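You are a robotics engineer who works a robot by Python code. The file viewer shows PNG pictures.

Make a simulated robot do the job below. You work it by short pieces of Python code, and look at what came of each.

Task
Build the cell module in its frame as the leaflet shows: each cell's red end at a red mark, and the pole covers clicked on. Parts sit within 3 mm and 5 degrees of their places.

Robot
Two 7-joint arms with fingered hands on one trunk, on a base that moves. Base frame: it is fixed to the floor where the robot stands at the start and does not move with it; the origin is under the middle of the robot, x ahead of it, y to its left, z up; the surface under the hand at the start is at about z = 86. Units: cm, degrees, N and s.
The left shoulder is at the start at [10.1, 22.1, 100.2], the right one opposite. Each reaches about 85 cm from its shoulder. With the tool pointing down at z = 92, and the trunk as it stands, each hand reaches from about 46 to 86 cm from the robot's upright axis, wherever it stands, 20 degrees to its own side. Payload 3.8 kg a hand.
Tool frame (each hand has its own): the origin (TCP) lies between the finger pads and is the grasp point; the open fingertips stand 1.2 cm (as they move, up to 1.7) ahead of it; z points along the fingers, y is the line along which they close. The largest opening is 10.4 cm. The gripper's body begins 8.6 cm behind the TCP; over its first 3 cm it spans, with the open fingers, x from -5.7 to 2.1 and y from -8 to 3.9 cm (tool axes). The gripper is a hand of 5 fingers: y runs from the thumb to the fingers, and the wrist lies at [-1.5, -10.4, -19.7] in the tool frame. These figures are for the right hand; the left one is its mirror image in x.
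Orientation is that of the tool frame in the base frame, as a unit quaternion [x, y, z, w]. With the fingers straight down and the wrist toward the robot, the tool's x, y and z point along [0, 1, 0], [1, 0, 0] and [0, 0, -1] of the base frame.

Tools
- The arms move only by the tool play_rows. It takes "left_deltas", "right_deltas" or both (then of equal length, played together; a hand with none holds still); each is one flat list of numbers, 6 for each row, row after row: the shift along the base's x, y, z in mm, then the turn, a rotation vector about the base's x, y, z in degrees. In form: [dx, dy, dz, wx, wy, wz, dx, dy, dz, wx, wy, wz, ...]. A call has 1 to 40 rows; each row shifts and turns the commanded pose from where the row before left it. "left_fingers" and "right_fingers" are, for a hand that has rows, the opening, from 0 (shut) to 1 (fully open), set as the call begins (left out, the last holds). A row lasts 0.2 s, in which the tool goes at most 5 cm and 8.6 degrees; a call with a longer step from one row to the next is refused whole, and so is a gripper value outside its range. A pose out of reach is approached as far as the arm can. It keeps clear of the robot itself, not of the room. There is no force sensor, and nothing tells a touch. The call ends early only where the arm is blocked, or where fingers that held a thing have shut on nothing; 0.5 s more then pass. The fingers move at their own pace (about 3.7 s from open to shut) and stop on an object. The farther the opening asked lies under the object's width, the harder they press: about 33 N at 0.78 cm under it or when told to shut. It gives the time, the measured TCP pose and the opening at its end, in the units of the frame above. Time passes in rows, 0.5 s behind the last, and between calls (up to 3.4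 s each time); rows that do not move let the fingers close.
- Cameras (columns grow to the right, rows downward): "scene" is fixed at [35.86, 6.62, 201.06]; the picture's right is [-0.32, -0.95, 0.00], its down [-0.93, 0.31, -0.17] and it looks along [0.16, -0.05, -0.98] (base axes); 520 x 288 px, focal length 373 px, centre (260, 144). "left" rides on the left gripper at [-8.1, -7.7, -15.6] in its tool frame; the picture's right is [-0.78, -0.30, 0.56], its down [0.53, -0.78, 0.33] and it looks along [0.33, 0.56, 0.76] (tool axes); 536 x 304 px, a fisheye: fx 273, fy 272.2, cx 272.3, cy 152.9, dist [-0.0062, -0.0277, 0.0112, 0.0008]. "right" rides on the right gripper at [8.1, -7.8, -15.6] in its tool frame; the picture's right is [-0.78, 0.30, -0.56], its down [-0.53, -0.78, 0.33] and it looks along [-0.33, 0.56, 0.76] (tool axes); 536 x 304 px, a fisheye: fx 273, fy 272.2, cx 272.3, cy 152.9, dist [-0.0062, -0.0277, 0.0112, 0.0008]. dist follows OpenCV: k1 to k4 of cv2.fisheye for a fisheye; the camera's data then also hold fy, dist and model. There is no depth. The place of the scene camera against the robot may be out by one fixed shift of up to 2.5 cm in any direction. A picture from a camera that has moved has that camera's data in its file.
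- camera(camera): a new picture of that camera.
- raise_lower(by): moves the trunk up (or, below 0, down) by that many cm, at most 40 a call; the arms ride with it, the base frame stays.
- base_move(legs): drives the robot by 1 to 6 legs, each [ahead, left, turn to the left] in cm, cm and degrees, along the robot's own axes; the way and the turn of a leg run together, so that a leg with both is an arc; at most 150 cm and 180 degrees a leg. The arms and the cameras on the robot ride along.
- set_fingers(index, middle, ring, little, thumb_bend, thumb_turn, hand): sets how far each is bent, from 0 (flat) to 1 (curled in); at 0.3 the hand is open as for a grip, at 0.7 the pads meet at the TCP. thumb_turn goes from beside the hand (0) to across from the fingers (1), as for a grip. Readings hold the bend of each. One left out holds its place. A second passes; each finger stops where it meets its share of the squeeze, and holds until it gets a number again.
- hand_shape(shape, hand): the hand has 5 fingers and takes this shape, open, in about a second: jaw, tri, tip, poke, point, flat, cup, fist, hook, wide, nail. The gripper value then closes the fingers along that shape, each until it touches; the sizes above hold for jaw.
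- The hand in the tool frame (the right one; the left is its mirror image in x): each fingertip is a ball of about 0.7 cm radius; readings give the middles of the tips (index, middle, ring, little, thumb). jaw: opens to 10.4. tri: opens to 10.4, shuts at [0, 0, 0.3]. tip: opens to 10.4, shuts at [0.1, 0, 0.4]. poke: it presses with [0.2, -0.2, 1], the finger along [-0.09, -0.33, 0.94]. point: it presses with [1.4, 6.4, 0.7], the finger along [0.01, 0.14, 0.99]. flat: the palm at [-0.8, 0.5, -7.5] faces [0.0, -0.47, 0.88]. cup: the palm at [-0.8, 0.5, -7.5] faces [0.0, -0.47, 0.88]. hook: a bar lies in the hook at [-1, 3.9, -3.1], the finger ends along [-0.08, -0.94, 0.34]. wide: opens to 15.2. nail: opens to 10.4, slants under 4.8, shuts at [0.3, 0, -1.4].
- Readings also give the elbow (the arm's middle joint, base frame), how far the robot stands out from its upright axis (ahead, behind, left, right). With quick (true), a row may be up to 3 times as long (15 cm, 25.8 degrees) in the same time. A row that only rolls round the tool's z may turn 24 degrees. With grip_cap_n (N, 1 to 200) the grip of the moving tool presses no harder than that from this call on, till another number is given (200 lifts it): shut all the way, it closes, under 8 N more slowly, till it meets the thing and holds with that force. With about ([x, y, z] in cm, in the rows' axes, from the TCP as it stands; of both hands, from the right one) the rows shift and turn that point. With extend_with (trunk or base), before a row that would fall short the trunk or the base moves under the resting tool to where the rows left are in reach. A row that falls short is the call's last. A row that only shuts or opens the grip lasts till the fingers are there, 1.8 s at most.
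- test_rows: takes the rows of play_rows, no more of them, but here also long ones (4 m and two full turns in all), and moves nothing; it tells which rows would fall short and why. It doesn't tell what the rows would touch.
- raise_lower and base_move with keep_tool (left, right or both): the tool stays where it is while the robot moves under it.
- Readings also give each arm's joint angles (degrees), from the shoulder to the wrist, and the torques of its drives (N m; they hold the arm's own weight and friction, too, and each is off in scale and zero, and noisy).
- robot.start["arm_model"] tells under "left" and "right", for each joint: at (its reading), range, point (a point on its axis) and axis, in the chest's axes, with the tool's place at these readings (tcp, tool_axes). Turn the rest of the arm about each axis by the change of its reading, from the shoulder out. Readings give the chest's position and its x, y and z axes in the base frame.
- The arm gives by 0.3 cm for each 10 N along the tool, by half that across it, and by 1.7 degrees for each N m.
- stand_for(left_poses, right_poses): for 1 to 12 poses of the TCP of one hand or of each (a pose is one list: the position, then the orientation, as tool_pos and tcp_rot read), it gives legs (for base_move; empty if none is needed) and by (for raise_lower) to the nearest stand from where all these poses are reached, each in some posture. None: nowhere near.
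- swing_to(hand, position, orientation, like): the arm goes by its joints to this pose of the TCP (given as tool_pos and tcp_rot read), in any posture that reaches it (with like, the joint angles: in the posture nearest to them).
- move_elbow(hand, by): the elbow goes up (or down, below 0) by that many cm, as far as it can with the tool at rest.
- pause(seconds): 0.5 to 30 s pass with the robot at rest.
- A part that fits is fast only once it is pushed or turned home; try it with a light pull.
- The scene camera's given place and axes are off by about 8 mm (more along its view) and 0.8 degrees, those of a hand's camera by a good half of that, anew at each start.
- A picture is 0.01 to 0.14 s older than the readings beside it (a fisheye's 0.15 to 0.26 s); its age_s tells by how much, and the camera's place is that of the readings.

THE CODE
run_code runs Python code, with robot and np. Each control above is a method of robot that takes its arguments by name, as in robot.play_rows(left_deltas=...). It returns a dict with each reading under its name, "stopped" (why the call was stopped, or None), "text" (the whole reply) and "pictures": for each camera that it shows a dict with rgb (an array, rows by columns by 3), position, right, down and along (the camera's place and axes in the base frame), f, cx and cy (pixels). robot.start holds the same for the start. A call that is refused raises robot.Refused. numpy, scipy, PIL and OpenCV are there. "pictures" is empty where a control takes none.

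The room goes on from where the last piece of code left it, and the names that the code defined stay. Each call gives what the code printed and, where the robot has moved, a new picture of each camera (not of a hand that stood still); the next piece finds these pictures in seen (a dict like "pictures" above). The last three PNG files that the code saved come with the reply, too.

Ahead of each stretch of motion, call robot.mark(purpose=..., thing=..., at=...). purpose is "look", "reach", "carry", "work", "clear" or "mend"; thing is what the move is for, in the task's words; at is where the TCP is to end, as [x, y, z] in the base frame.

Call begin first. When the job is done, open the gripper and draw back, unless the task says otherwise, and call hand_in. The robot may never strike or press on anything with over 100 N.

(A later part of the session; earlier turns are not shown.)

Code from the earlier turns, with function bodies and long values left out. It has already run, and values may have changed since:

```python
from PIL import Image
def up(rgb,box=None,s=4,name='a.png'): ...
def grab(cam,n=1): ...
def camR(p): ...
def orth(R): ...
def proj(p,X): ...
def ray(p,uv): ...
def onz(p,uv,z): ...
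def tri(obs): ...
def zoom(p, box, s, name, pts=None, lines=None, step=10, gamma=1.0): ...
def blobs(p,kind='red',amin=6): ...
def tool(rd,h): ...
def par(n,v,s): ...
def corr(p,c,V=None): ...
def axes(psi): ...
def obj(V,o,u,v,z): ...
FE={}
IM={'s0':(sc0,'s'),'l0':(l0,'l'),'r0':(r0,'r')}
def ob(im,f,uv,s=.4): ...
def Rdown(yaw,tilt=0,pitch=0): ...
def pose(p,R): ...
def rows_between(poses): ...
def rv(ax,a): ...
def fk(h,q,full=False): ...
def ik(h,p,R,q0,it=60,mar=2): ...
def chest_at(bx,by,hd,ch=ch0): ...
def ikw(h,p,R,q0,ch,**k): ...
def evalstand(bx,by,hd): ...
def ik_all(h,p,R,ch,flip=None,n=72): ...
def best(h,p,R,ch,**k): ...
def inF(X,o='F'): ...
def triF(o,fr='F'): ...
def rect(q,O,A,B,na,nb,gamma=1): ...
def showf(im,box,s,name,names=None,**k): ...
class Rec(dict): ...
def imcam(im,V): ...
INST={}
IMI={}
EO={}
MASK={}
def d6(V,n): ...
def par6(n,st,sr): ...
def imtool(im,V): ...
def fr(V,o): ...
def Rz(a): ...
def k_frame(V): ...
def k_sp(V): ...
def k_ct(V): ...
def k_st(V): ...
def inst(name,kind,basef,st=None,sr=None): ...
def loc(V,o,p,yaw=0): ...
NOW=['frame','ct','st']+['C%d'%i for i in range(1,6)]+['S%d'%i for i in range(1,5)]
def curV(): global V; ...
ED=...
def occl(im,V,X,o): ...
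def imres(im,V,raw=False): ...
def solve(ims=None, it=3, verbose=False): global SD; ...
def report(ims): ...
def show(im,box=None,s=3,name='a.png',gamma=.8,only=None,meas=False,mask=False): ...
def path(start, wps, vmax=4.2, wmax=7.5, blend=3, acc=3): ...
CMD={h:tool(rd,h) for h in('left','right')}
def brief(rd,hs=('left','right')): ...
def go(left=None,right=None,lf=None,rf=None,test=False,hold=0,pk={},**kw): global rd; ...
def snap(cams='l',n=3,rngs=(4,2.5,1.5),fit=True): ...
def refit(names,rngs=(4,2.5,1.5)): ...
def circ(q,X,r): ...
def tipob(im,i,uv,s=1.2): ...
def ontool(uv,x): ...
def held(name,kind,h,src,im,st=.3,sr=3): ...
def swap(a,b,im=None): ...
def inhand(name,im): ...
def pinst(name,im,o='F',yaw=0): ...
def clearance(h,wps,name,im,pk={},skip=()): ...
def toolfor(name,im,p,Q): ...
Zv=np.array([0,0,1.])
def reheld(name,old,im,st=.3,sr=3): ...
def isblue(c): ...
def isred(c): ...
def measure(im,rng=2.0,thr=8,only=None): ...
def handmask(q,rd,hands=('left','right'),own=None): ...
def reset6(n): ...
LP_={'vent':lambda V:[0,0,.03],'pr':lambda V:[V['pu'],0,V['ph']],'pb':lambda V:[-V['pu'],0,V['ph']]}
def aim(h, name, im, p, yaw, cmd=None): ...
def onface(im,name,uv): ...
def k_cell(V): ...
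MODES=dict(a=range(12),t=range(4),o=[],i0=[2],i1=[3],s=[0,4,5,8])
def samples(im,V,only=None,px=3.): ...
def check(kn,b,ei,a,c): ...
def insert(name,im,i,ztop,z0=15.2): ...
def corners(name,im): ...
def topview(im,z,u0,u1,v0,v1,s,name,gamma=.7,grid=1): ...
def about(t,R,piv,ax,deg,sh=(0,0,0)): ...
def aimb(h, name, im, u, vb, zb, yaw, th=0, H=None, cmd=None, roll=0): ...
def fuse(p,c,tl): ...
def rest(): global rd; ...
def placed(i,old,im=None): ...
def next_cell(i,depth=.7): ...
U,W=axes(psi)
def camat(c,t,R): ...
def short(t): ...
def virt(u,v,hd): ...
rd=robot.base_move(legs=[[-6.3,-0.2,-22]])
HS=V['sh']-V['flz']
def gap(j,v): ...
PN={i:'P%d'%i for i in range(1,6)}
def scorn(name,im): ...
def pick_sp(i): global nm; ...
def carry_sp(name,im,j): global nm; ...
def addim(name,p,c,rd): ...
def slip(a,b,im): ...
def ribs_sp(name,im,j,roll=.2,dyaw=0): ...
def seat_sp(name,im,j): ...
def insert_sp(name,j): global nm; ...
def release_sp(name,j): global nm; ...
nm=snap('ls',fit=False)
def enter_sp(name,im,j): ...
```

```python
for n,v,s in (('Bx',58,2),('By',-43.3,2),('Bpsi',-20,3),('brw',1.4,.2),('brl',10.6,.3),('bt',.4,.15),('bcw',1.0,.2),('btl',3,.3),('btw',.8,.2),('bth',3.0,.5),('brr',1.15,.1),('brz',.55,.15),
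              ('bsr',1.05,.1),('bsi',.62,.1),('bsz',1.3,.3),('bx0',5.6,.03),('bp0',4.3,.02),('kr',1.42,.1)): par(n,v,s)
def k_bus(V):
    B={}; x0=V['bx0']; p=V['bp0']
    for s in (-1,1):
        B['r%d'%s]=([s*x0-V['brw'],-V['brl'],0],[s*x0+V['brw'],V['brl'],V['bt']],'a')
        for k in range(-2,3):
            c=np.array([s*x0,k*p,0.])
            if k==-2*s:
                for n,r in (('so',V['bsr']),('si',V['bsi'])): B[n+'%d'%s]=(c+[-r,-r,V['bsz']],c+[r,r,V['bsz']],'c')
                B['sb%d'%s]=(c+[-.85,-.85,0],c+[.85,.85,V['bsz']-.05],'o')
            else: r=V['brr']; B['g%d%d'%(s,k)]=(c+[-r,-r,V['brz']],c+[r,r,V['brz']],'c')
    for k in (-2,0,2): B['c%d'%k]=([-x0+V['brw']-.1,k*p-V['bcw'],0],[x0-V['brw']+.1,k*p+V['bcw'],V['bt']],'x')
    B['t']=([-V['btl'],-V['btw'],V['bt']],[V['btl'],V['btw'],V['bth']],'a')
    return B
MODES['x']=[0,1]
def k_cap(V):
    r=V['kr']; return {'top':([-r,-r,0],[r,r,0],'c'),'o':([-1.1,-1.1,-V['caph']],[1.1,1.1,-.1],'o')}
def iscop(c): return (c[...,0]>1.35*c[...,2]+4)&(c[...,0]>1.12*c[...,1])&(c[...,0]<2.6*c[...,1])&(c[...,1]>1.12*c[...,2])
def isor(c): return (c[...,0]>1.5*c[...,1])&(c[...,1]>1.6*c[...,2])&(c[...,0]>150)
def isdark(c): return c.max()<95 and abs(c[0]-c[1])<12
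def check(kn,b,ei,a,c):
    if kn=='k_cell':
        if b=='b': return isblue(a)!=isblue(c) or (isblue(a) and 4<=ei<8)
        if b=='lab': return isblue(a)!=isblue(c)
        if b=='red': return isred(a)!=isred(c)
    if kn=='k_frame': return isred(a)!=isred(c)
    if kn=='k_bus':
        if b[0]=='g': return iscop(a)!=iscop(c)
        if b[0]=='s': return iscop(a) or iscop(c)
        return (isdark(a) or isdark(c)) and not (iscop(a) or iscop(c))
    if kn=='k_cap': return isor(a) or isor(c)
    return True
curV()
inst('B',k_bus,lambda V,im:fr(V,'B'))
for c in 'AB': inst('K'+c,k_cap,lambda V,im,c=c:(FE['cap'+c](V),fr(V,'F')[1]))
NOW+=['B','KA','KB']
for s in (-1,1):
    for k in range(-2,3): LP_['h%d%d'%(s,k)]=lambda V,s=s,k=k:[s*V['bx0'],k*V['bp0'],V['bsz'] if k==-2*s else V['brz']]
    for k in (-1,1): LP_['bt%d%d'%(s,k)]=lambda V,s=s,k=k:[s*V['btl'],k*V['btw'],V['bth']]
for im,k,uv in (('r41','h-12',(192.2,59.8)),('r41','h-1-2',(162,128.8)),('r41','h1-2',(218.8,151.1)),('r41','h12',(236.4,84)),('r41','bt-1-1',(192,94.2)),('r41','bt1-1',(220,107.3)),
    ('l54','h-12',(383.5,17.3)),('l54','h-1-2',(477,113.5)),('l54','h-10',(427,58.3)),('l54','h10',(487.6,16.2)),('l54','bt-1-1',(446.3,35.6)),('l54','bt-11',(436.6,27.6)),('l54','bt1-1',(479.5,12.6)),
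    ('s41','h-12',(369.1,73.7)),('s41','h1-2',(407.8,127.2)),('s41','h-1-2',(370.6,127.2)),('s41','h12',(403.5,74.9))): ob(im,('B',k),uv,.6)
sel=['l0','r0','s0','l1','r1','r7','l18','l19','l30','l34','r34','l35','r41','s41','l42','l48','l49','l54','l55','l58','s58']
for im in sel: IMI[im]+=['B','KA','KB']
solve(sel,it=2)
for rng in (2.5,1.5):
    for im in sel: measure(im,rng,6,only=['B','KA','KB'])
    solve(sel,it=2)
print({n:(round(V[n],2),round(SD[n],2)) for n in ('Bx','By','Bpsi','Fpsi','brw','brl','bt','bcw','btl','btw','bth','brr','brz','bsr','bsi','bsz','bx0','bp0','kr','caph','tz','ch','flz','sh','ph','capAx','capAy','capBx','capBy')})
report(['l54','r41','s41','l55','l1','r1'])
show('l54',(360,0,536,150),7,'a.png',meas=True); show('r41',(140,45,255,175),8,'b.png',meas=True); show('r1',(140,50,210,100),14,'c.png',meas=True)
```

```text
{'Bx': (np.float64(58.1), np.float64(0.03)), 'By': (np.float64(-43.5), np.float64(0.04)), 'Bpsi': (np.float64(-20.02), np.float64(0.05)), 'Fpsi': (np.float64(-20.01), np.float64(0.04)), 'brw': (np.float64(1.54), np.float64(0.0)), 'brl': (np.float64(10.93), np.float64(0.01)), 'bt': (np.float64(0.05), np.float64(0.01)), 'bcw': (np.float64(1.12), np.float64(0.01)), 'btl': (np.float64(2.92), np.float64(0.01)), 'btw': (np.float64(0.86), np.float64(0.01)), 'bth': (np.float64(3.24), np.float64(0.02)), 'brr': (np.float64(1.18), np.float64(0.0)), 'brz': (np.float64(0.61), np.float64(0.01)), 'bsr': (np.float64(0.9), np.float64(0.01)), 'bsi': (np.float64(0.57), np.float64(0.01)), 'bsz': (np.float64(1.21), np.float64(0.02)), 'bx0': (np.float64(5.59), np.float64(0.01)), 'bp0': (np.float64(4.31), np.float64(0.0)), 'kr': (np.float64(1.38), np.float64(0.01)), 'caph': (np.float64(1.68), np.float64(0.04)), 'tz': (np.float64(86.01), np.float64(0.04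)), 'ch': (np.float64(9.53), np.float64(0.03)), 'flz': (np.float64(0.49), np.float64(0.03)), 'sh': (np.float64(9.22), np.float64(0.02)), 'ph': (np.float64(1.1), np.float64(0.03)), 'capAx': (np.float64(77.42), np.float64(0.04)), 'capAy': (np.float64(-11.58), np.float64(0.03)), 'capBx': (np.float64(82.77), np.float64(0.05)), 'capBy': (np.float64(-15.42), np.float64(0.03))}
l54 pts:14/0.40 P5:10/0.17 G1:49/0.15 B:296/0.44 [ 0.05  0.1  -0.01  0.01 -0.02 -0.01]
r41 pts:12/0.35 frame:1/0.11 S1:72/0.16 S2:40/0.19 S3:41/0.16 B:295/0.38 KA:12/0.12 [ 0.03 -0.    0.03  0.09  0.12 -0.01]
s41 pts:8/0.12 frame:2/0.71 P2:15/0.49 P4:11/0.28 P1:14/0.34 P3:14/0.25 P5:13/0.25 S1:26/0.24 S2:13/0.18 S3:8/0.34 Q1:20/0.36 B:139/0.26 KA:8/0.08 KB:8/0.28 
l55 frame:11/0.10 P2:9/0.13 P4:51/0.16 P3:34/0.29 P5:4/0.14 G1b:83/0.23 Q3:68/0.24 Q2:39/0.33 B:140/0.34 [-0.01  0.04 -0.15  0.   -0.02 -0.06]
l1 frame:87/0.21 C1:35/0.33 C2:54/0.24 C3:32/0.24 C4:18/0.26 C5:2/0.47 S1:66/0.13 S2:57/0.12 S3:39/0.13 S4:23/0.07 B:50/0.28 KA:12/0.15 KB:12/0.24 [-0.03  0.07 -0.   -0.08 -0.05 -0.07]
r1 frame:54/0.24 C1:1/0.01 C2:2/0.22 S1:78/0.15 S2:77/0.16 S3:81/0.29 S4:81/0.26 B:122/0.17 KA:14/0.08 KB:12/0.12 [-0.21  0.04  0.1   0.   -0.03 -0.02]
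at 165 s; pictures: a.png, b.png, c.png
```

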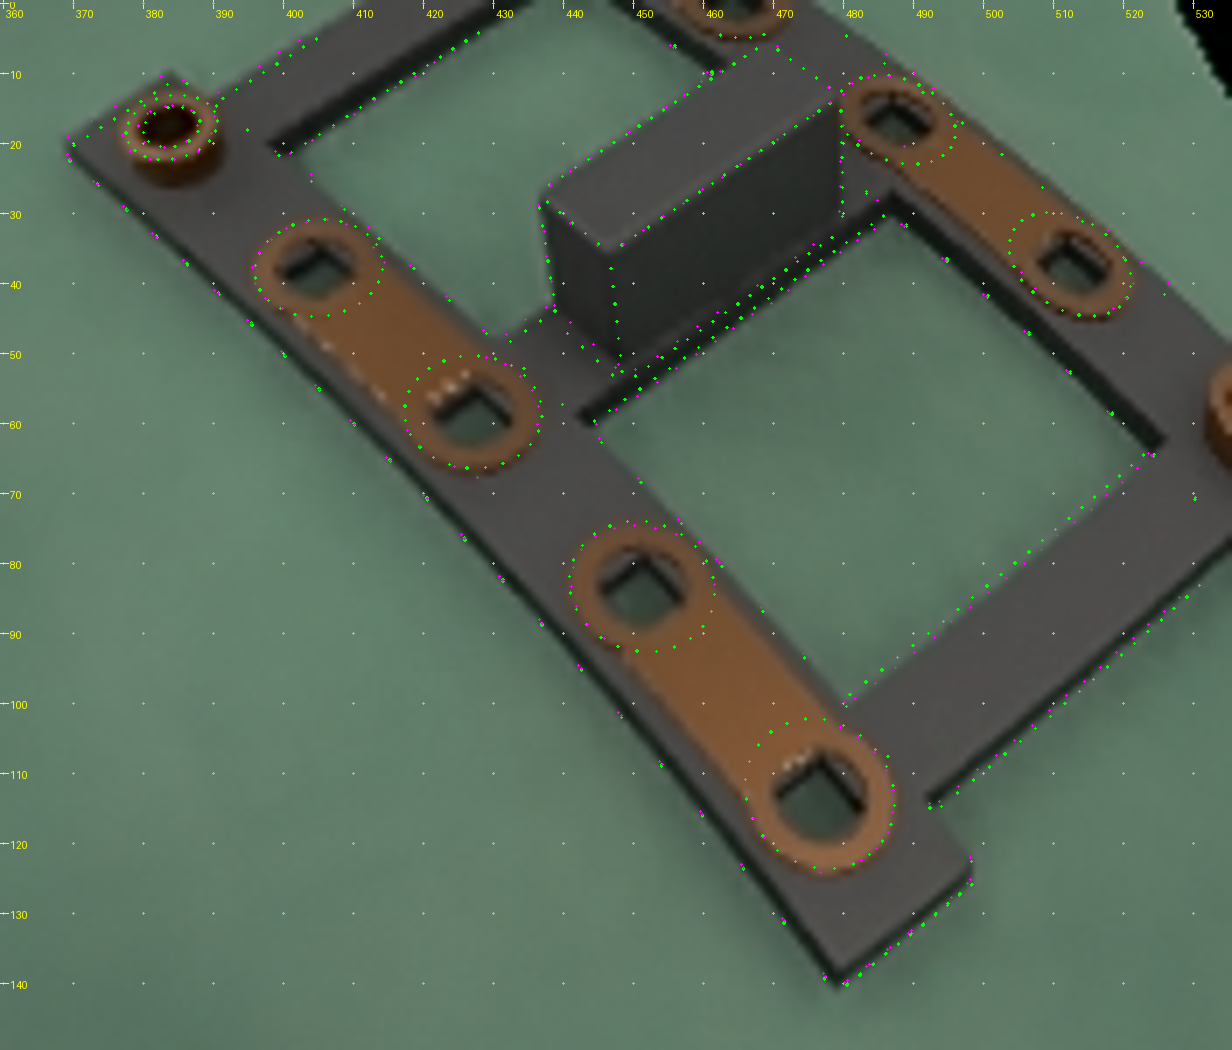

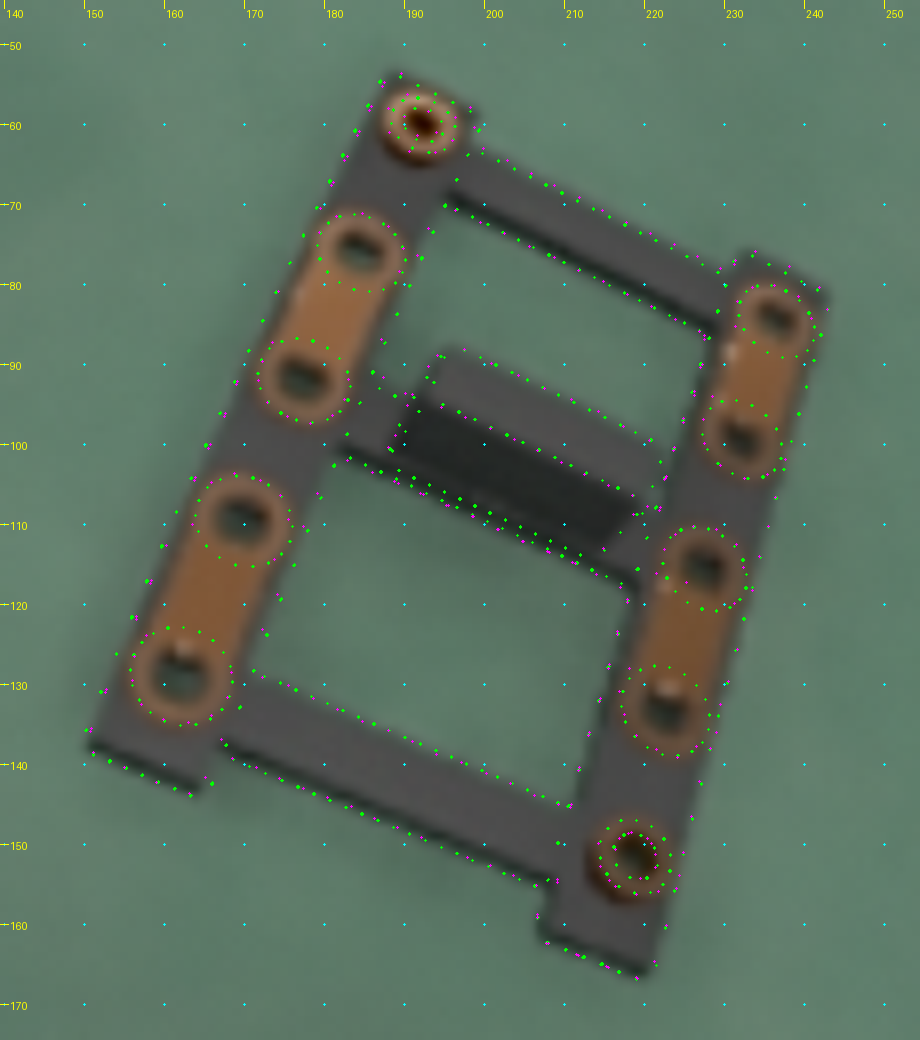

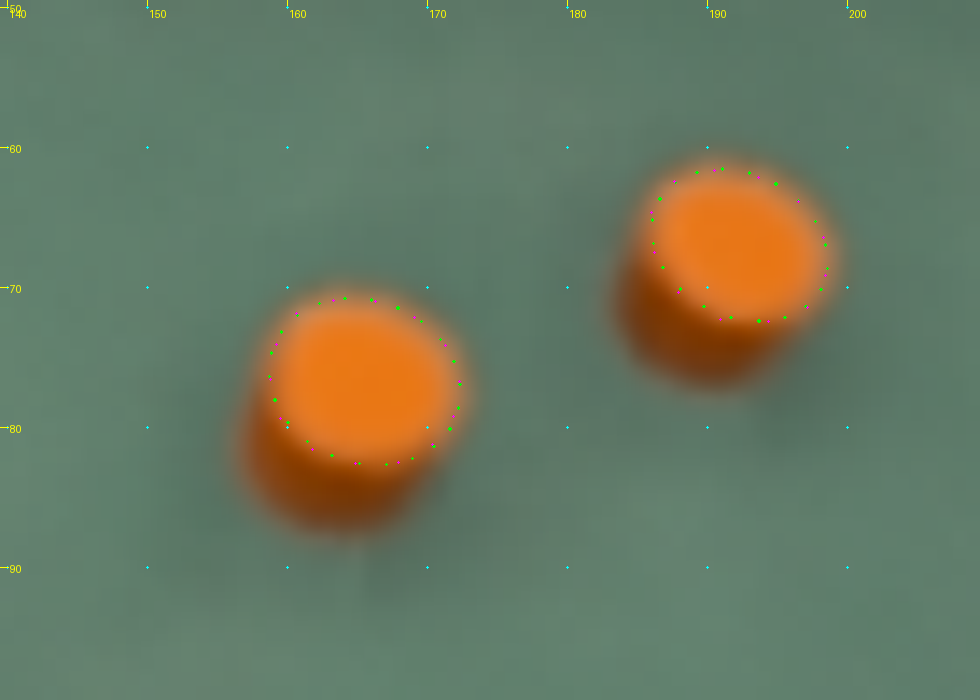

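```python
def samples(im,V,only=None,px=3.):
    q=imcam(im,V); out=[]; XS=[]; TS=[]
    for n in IMI[im]:
        if only and n not in only: continue
        kind,f=INST[n]; t,R=f(V,im); ol=R.T@(q['position']-t)
        for b,(lo,hi,m) in kind(V).items():
            lo=np.array(lo);hi=np.array(hi)
            if m=='c':
                D=np.linalg.norm(t+R@(lo+hi)/2-q['position']); k=int(np.clip(np.pi*(hi[0]-lo[0])*q['f']/D/px,4,32))//2*2
                an=np.linspace(0,2*np.pi,k,endpoint=False)
                if b=='bot': an=an[np.cos(an-np.arctan2(ol[1],ol[0]))>.3]
                l=np.c_[.5+.5*np.cos(an),.5+.5*np.sin(an),np.ones(len(an))]
                XS.append(t+(lo+l*(hi-lo))@R.T); TS.append(np.c_[-np.sin(an),np.cos(an),0*an]@R.T); out+=[(n,b,0,x) for x in l]; continue
            eis=list(MODES[m])
            if kind.__name__=='k_bus' and b[0] in 'rc':
                vis=[ol[1]<lo[1],ol[1]>hi[1],ol[0]<lo[0],ol[0]>hi[0]]; eis=[e+8*int(vis[e]) for e in range(4 if b[0]=='r' else 2)]
            if kind.__name__=='k_bus' and b=='t': eis=range(8)
            for ei in eis:
                a,c=ED[ei]; A=t+R@(lo+a*(hi-lo)); C=t+R@(lo+c*(hi-lo))
                uv=proj(q,[A,C]); Lp=np.linalg.norm(uv[0]-uv[1])
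                if Lp<3 or min((A-q['position'])@q['along'],(C-q['position'])@q['along'])<1: continue
                k=int(np.clip((Lp-3)/px,1,22)); mg=min(.5,2./Lp); ts=np.linspace(mg,1-mg,k) if k>1 else np.array([.5])
                l=a+ts[:,None]*(c-a); XS.append(A+ts[:,None]*(C-A)); TS.append(np.tile((C-A)/np.linalg.norm(C-A),(k,1))); out+=[(n,b,ei,x) for x in l]
    X=np.vstack(XS); T=np.vstack(TS); uv=proj(q,X); tg=proj(q,X+.02*T)-uv; tg/=np.linalg.norm(tg,axis=1)[:,None]+1e-12; nr=np.c_[-tg[:,1],tg[:,0]]
    H,Wd=q['rgb'].shape[:2]
    ok=~occl(im,V,X,q['position'])&(uv[:,0]>4)&(uv[:,0]<Wd-5)&(uv[:,1]>4)&(uv[:,1]<H-5)
    if im in MASK: ok[ok]&=~MASK[im][uv[ok,1].round().astype(int),uv[ok,0].round().astype(int)]
    i=np.nonzero(ok)[0]
    return [out[j] for j in i],uv[i],nr[i]
def k_cap(V):
    r=V['kr']; r2=V['kr2']; return {'top':([-r,-r,0],[r,r,0],'c'),'bot':([-r2,-r2,-V['caph']],[r2,r2,-V['caph']],'c'),'o':([-.98,-.98,-V['caph']],[.98,.98,-.1],'o')}
par('kr2',1.42,.1); par('bt',.45,.1)
for c in 'AB': INST['K'+c]=(k_cap,INST['K'+c][1])
_chk=check
def isor2(c): return (c[...,0]>1.5*c[...,1])&(c[...,1]>1.5*c[...,2])&(c[...,0]>50)
def check(kn,b,ei,a,c):
    if kn=='k_cap' and b=='bot': return isor2(a)!=isor2(c)
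    return _chk(kn,b,ei,a,c)
for rng in (2.,1.5,1.5):
    for im in sel: measure(im,rng,6,only=['B','KA','KB'])
    solve(sel,it=2)
print({n:round(float(V[n]),2) for n in ('Bx','By','Bpsi','Fpsi','brw','brl','bt','bcw','btl','btw','bth','brr','brz','bsr','bsi','bsz','bx0','bp0','kr','kr2','caph','tz','ch','flz','sh','ph','capAx','capAy','capBx','capBy')})
report(['l54','r41','s41','l55','l1','r1'])
show('l54',(360,0,536,150),7,'a.png',meas=True); show('l55',(195,235,260,280),16,'b.png',meas=True)
t,RB=fr(V,'B'); Image.fromarray(rect(imcam('l54',V),t+RB@[-8,-2,V['bt']],RB[:,0]/100,-RB[:,1]/100,500,900,.6)).save('c.png')
```

```text
{'Bx': 58.02, 'By': -43.39, 'Bpsi': -19.99, 'Fpsi': -20.02, 'brw': 1.41, 'brl': 10.75, 'bt': 0.63, 'bcw': 0.93, 'btl': 2.94, 'btw': 0.85, 'bth': 3.46, 'brr': 1.17, 'brz': 0.84, 'bsr': 0.58, 'bsi': 0.57, 'bsz': 1.49, 'bx0': 5.59, 'bp0': 4.29, 'kr': 1.38, 'kr2': 1.34, 'caph': 1.8, 'tz': 85.96, 'ch': 9.59, 'flz': 0.55, 'sh': 9.28, 'ph': 1.1, 'capAx': 77.37, 'capAy': -11.58, 'capBx': 82.73, 'capBy': -15.42}
l54 pts:14/0.29 P5:10/0.18 G1:49/0.15 B:240/0.24 [ 0.06  0.05 -0.01  0.07 -0.03  0.01]
r41 pts:12/0.20 frame:1/0.09 S1:72/0.15 S2:40/0.20 S3:41/0.16 B:234/0.26 KA:16/0.16 KB:1/0.13 [0.04 0.   0.01 0.08 0.1  0.01]
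s41 pts:8/0.20 frame:2/0.71 P2:15/0.50 P4:11/0.29 P1:14/0.33 P3:14/0.25 P5:13/0.26 S1:26/0.22 S2:13/0.18 S3:8/0.35 Q1:20/0.35 B:107/0.25 KA:9/0.16 KB:9/0.21 
l55 frame:11/0.10 P2:9/0.11 P4:51/0.16 P3:34/0.28 P5:4/0.14 G1b:83/0.22 Q3:68/0.25 Q2:39/0.33 B:105/0.27 [-0.    0.03 -0.16  0.02  0.01 -0.06]
l1 frame:87/0.21 C1:35/0.33 C2:54/0.25 C3:32/0.23 C4:18/0.27 C5:2/0.47 S1:66/0.14 S2:57/0.12 S3:39/0.12 S4:23/0.07 B:37/0.15 KA:17/0.22 KB:16/0.21 [-0.04  0.07 -0.01 -0.07 -0.06 -0.08]
r1 frame:54/0.25 C1:1/0.00 C2:2/0.22 S1:78/0.15 S2:77/0.16 S3:81/0.30 S4:81/0.25 B:94/0.25 KA:19/0.07 KB:16/0.16 [-0.21  0.04  0.1  -0.   -0.02 -0.03]
at 165 s; pictures: a.png, b.png, c.png
```

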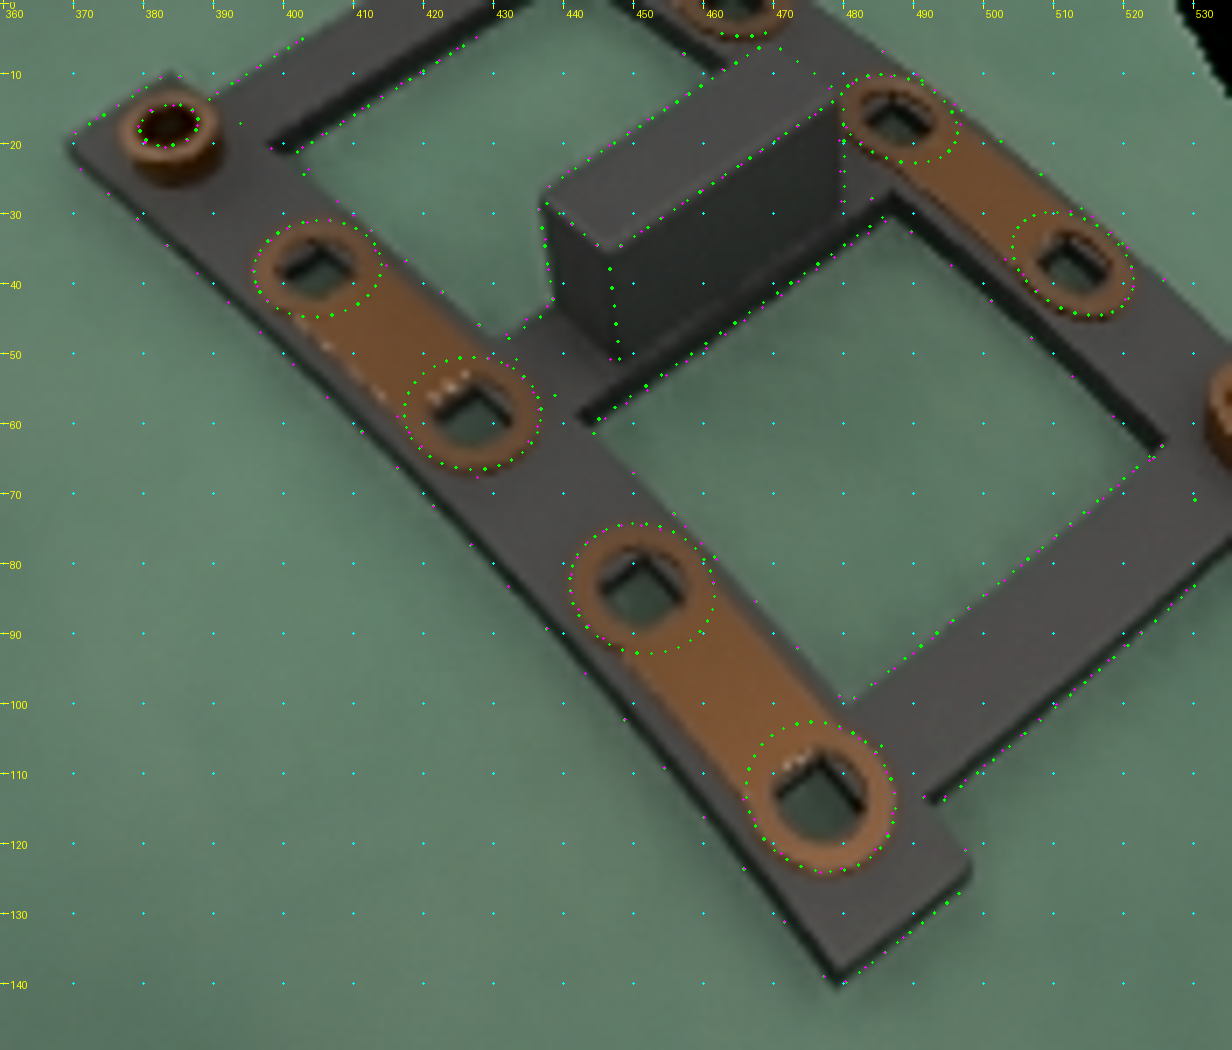

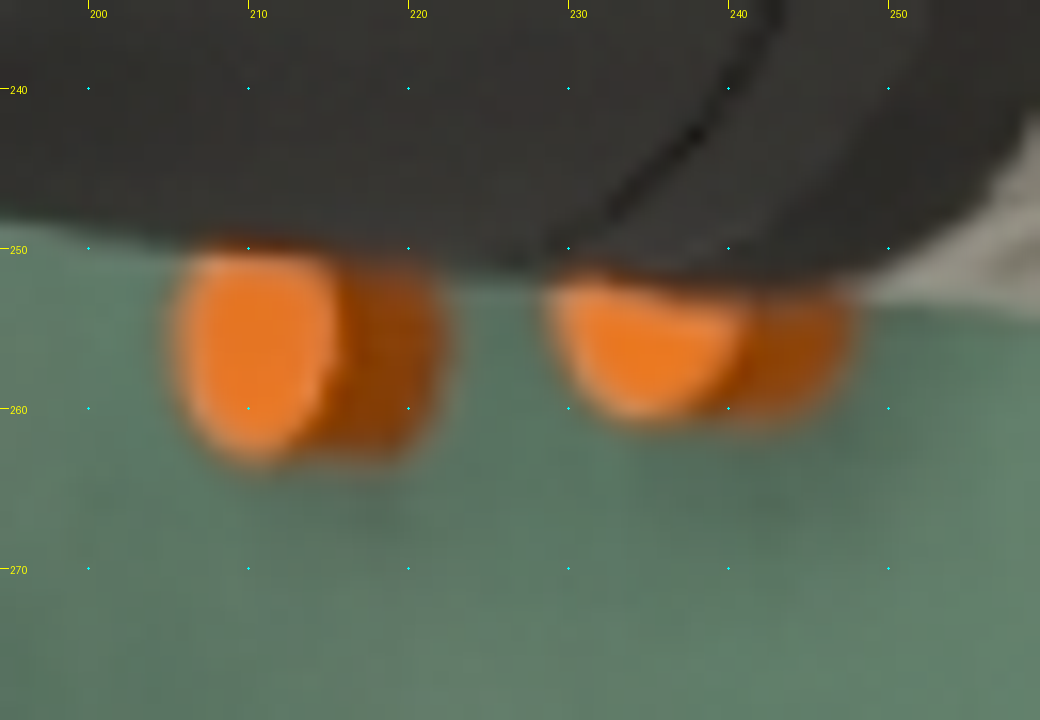

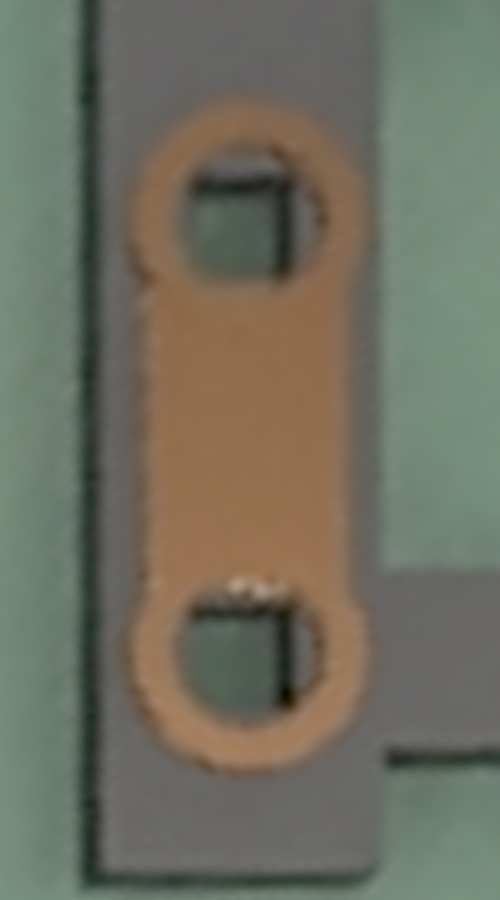

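```python
par('bsr',.92,.003)
for im in sel:
    for s in (-1,1): EO[im].get('B',{}).pop('so%d'%s,None)
solve(sel,it=1)
psi=V['Fpsi']
release_sp('G0d',4)
t,R=CMD['left']; g=obj(V,'B',0,.05,V['bth']-.33)
robot.mark(purpose="reach",thing="busbar plate",at=[float(x) for x in g])
go(left=[(t+2*Zv,R,1.5),(t+3.6*Zv,R,2.),(obj(V,'F',16,3,14.2),Rdown(psi-70)),(g+4.5*Zv,Rdown(psi)),(g+2*Zv,Rdown(psi),1.6),(g,Rdown(psi),1.)],pk=dict(blend=1.5),lf=.29,grip_cap_n=16)
nm=snap('lrs'); e=inF(imtool(nm[0],V)[0],'B')-[0,0,V['bth']]; print(e); pinst('Q4',nm[0],'F',-90)
show(nm[0],(160,40,460,304),4,'a.png',meas=True); show(nm[2],(175,95,285,185),11,'b.png')
```

```text
l59 frame:21/0.13 P2:4/0.03 P4:79/0.26 P3:33/0.18 P5:22/0.25 G0dz:39/0.39 Q3:91/0.39 Q2:24/0.39 B:129/0.28 [-0.04 -0.    0.12  0.08  0.15  0.02]
G0dz in F [6.42 0.02 9.61] rot [-0.06  2.03 -0.18] sd [0.02 0.04 0.08 0.86 0.48 0.37] | tool [0.23 0.07 1.56]
1 rows t 166.0 stopped None chest [6.83, -2.54, 101.45]
left F [ 6.28 -0.15 10.99] yaw -90.50 err [0.12 0.11 0.08] [0.09 0.02 0.17] w 2.11 tri
   tips [[-0.74, 1.55, 0.43], [0.85, 1.63, 0.52], [2.5, -0.65, -5.8], [3.67, -0.84, -6.29], [0.08, -2.0, 0.35]] bend [0.63, 0.63, 0.97, 0.97, 0.61, 1.0]
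   q [111.1, 76.5, -65.7, 96.4, 125.0, -93.0, -50.6] tq [9.12, 0.77, 6.98, -0.41, 0.35, 0.33, -0.07] elbow [43.77, 33.27, 101.65]
["left joints allow a turn about the tool's z of: [40.0, -220.0]"]
20 rows t 170.4 stopped None chest [6.79, -2.47, 101.61]
left F [49.84 14.34  3.26] yaw -0.09 err [0.13 0.11 0.14] [ 0.13  0.19 -0.09] w 3.13 tri
   tips [[-0.79, 2.16, 0.37], [0.89, 2.18, 0.43], [2.54, -0.7, -5.52], [3.58, -0.88, -6.08], [0.06, -2.33, 0.27]] bend [0.59, 0.59, 0.95, 0.96, 0.57, 1.0]
   q [119.1, -10.2, -92.2, 39.8, 66.9, -77.7, 63.3] tq [17.6, 2.35, 4.36, -1.14, -0.79, 0.31, -0.04] elbow [40.75, -6.7, 105.44]
["left joints allow a turn about the tool's z of: [70.0, -10.0]"]
l60 B:209/0.31 [-0.04  0.04  0.   -0.06 -0.01 -0.02]
r60 frame:1/0.17 B:75/0.26 KA:16/0.13 KB:1/0.01 [ 0.03  0.03 -0.07  0.01  0.02  0.04]
s60 frame:3/0.49 P2:14/0.43 P4:13/0.27 P1:14/0.33 P3:13/0.21 P5:13/0.49 Q4:24/0.73 Q3:26/0.94 Q2:26/0.40 Q1:21/0.37 B:49/0.29 KA:9/0.12 KB:9/0.17 
[ 0.09419573  0.15331472 -0.29373291]
Q4 in F [6.46 0.02 9.29] rot [-0.    0.23  0.5 ] sd [0.08 0.04 0.15 0.57 0.3  0.43] | tool [ 43.34 -14.4   -6.02]
at 170 s; pictures: scene, left, a.png, b.png
```

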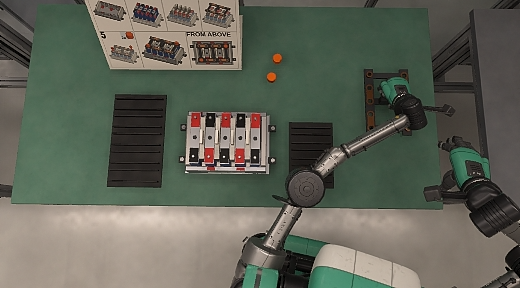

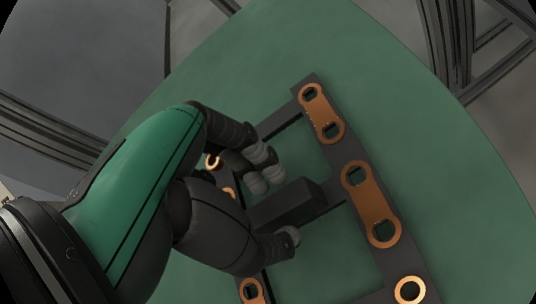

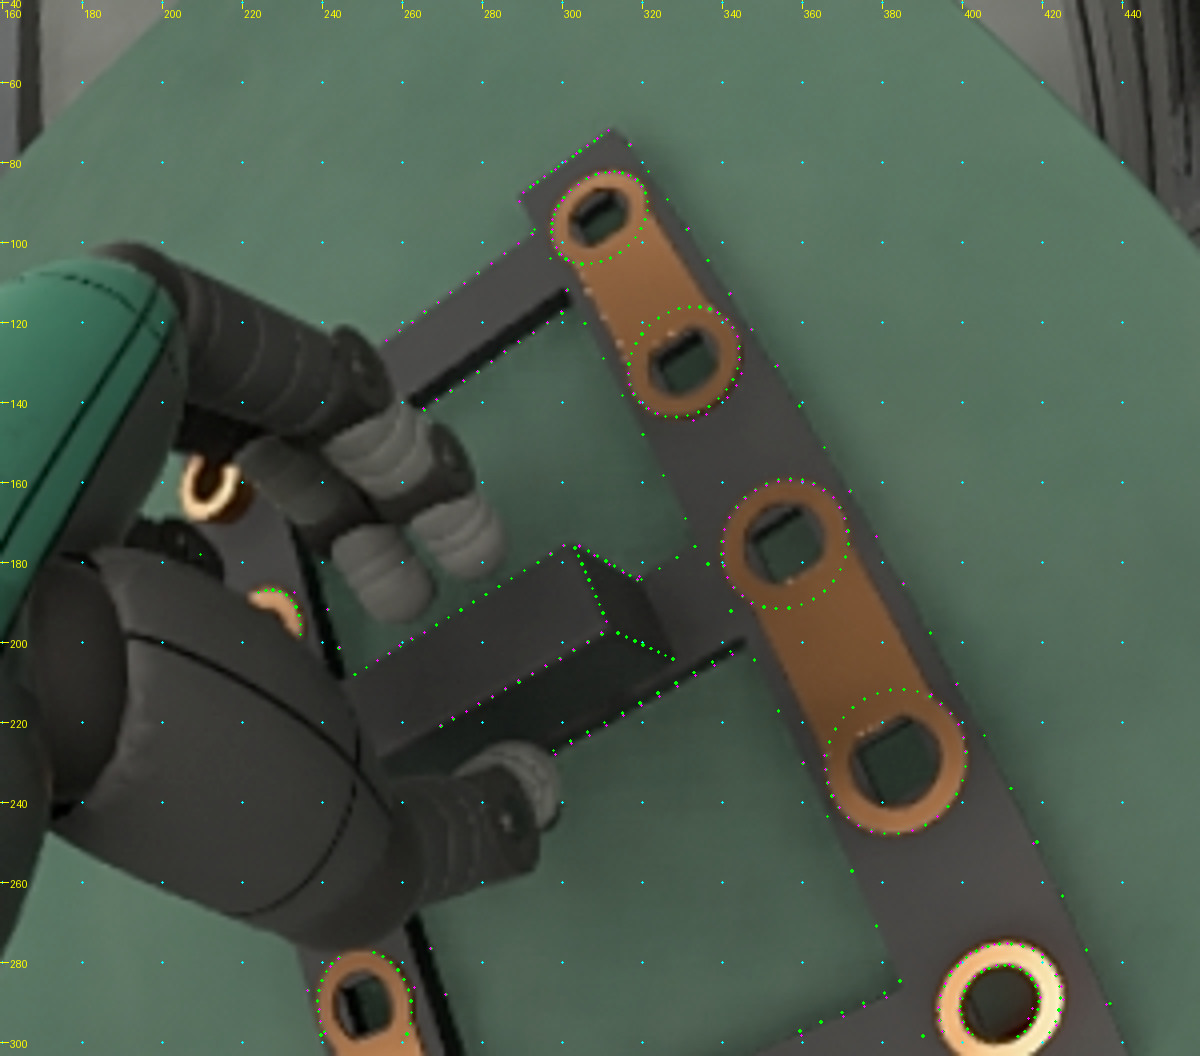

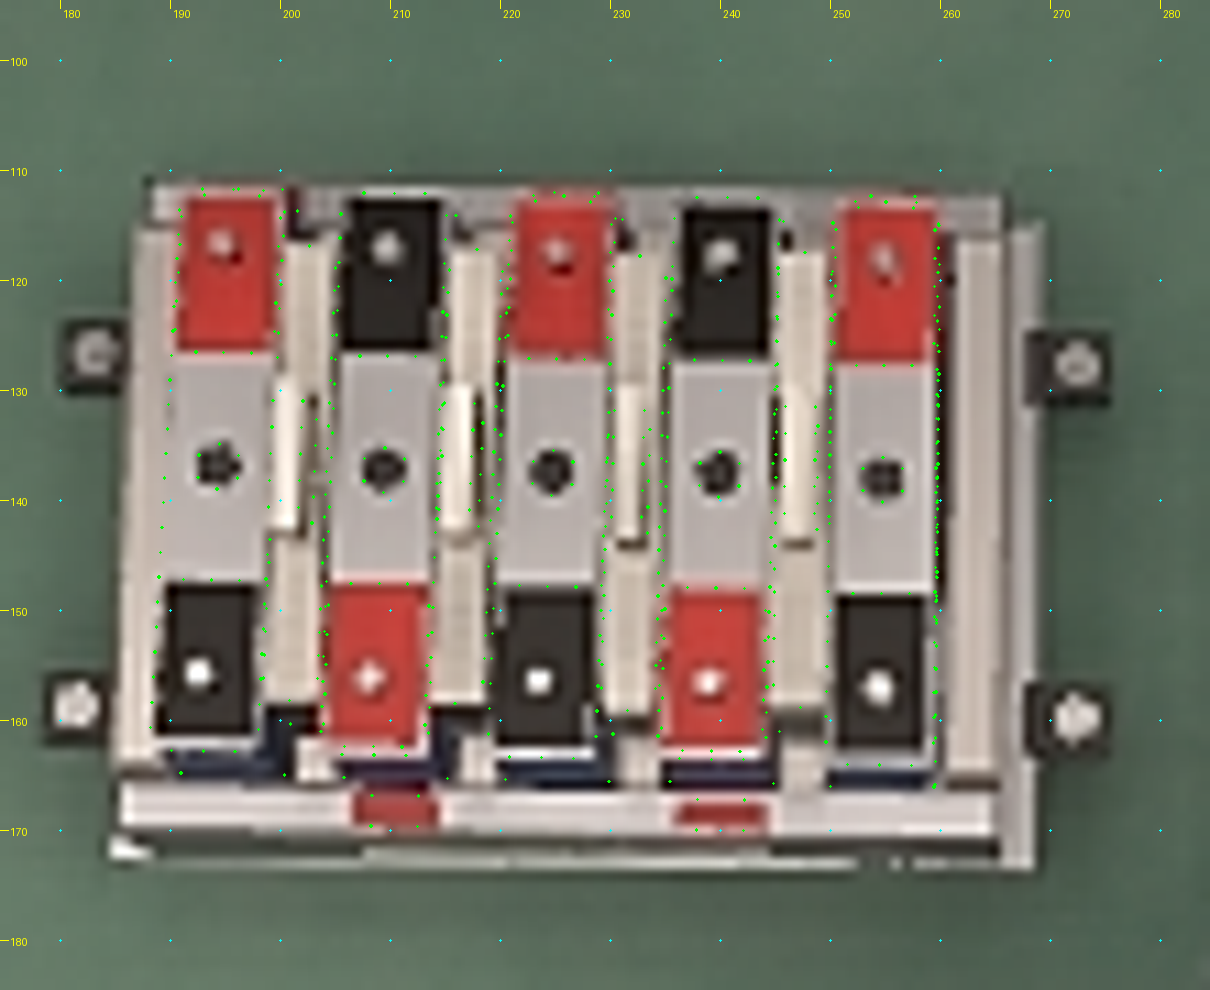

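```python
go(left=[],lf=0)
nm=snap('lr',fit=False); held('HB',k_bus,'left','B',nm[0],.15,1.); refit(nm); pinst('HB',nm[0],'B')
assert .7<rd['left_width']<1.8
p0,R0=CMD['left']; hv=aim('left','HB',nm[0],[0,0.1,11.55],-90)
wps=[(p0+2*Zv,R0,1.1),(p0+6*Zv-3*U-2*W,R0,2.5),(obj(V,'F',26,5,16.2),Rdown(psi-42),3.2),(hv[0]+1.5*Zv,hv[1],3.),(*hv,.8)]
clearance('left',wps,'HB',nm[0],pk=dict(wmax=6,blend=2))
robot.mark(purpose="carry",thing="busbar plate",at=[float(x) for x in obj(V,'F',0,0,12.8)])
go(left=wps,pk=dict(wmax=6,blend=2),hold=2)
def replace_cells(tag,im=None):
    for i in range(1,6):
        old=PN[i]; new='P%d%s'%(i,tag); p,Q=INST[old][1](curV(),'l1')
        inst(new,k_cell,lambda V,im,p=p,Q=Q:(p,Q),[.05,.06,.02],[.2,.05,.4]); swap(old,new,im); PN[i]=new
replace_cells('b')
nm=snap('ls',fit=False); reheld('HBb','HB',nm[0],.15,2); refit(nm,(6,4,3,2,1.5)); pinst('HBb',nm[0],'F',-90)
show(nm[0],(180,40,460,304),5,'a.png',meas=True); show(nm[1],(175,95,285,185),10,'b.png',meas=True)
```

```text
1 rows t 171.9 stopped None chest [6.78, -2.46, 101.61]
left F [49.85 14.3   3.26] yaw -0.10 err [0.14 0.08 0.14] [ 0.13  0.19 -0.09] w 1.22 tri
   tips [[-0.89, 1.07, 0.39], [0.89, 1.09, 0.22], [2.5, -0.73, -6.01], [3.52, -0.65, -6.65], [0.07, -1.7, 0.27]] bend [0.66, 0.67, 0.98, 0.99, 0.63, 1.0]
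   q [119.1, -10.2, -92.2, 39.9, 66.9, -77.7, 63.4] tq [18.55, 2.29, 4.61, -0.92, -0.82, 0.31, -0.07] elbow [41.22, -7.04, 105.52]
["left joints allow a turn about the tool's z of: [70.0, -10.0]"]
l61 HB:205/0.26 [-0.05  0.   -0.07 -0.   -0.   -0.01]
r61 frame:1/0.21 HB:77/0.22 KA:16/0.11 [ 0.02  0.   -0.04 -0.02  0.03  0.05]
HB in B [ 0.02 -0.15  0.08] rot [ 0.11  0.08 -0.19] sd [0.01 0.01 0.03 0.1  0.13 0.05] | tool [ 0.12 -0.27  3.01]
clear st:10.3 st:10.3 st:10.3 st:9.8 st:9.1 st:7.9 st:6.4 st:6.4 st:7.4 st:8.4 st:9.3 P5:8.0 P5:5.3 P5:3.7 Q4:2.1 Q4:1.7 Q3:1.9 Q3:1.9 Q2:1.8 Q4:1.9 Q4:2.0 Q3:2.1 P5:1.6 P5:1.0 P5:0.8
26 rows t 177.3 stopped None chest [6.83, -2.45, 101.58]
left F [ 0.31  0.1  14.62] yaw -89.80 err [ 0.11 -0.02  0.03] [0.04 0.12 0.03] w 1.23 tri
   tips [[-0.89, 1.07, 0.39], [0.89, 1.09, 0.22], [2.53, -0.4, -6.47], [3.67, -0.6, -7.15], [-0.15, -1.55, 0.33]] bend [0.66, 0.67, 1.0, 1.0, 0.63, 1.0]
   q [116.4, 76.0, -65.2, 85.9, 124.6, -103.9, -54.2] tq [10.37, -1.6, 7.29, 0.1, 0.62, 0.39, -0.01] elbow [43.56, 33.29, 102.58]
["left joints allow a turn about the tool's z of: [20.0, -130.0]"]
l62 frame:22/0.25 P2b:46/0.17 P4b:30/0.16 P1b:2/0.10 P3b:6/0.29 P5b:15/0.38 Q4:31/0.42 Q3:10/0.45 Q2:61/0.25 Q1:44/0.32 HBb:185/0.25 [ 0.06 -0.01 -0.07  0.   -0.02 -0.01]
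s62 frame:1/0.31 P2b:7/0.22 P4b:7/0.30 P1b:3/0.29 P3b:2/1.12 P5b:4/1.10 Q4:20/0.55 Q3:9/1.17 Q2:6/0.92 Q1:11/0.77 HBb:70/0.46 KA:9/0.13 KB:9/0.18 
HBb in F [-0.01  0.22 11.46] rot [0.73 1.08 1.05] sd [0.01 0.01 0.03 0.1  0.13 0.05] | tool [ 0.11 -0.3   3.03]
at 177 s; pictures: scene, left, a.png, b.png
```

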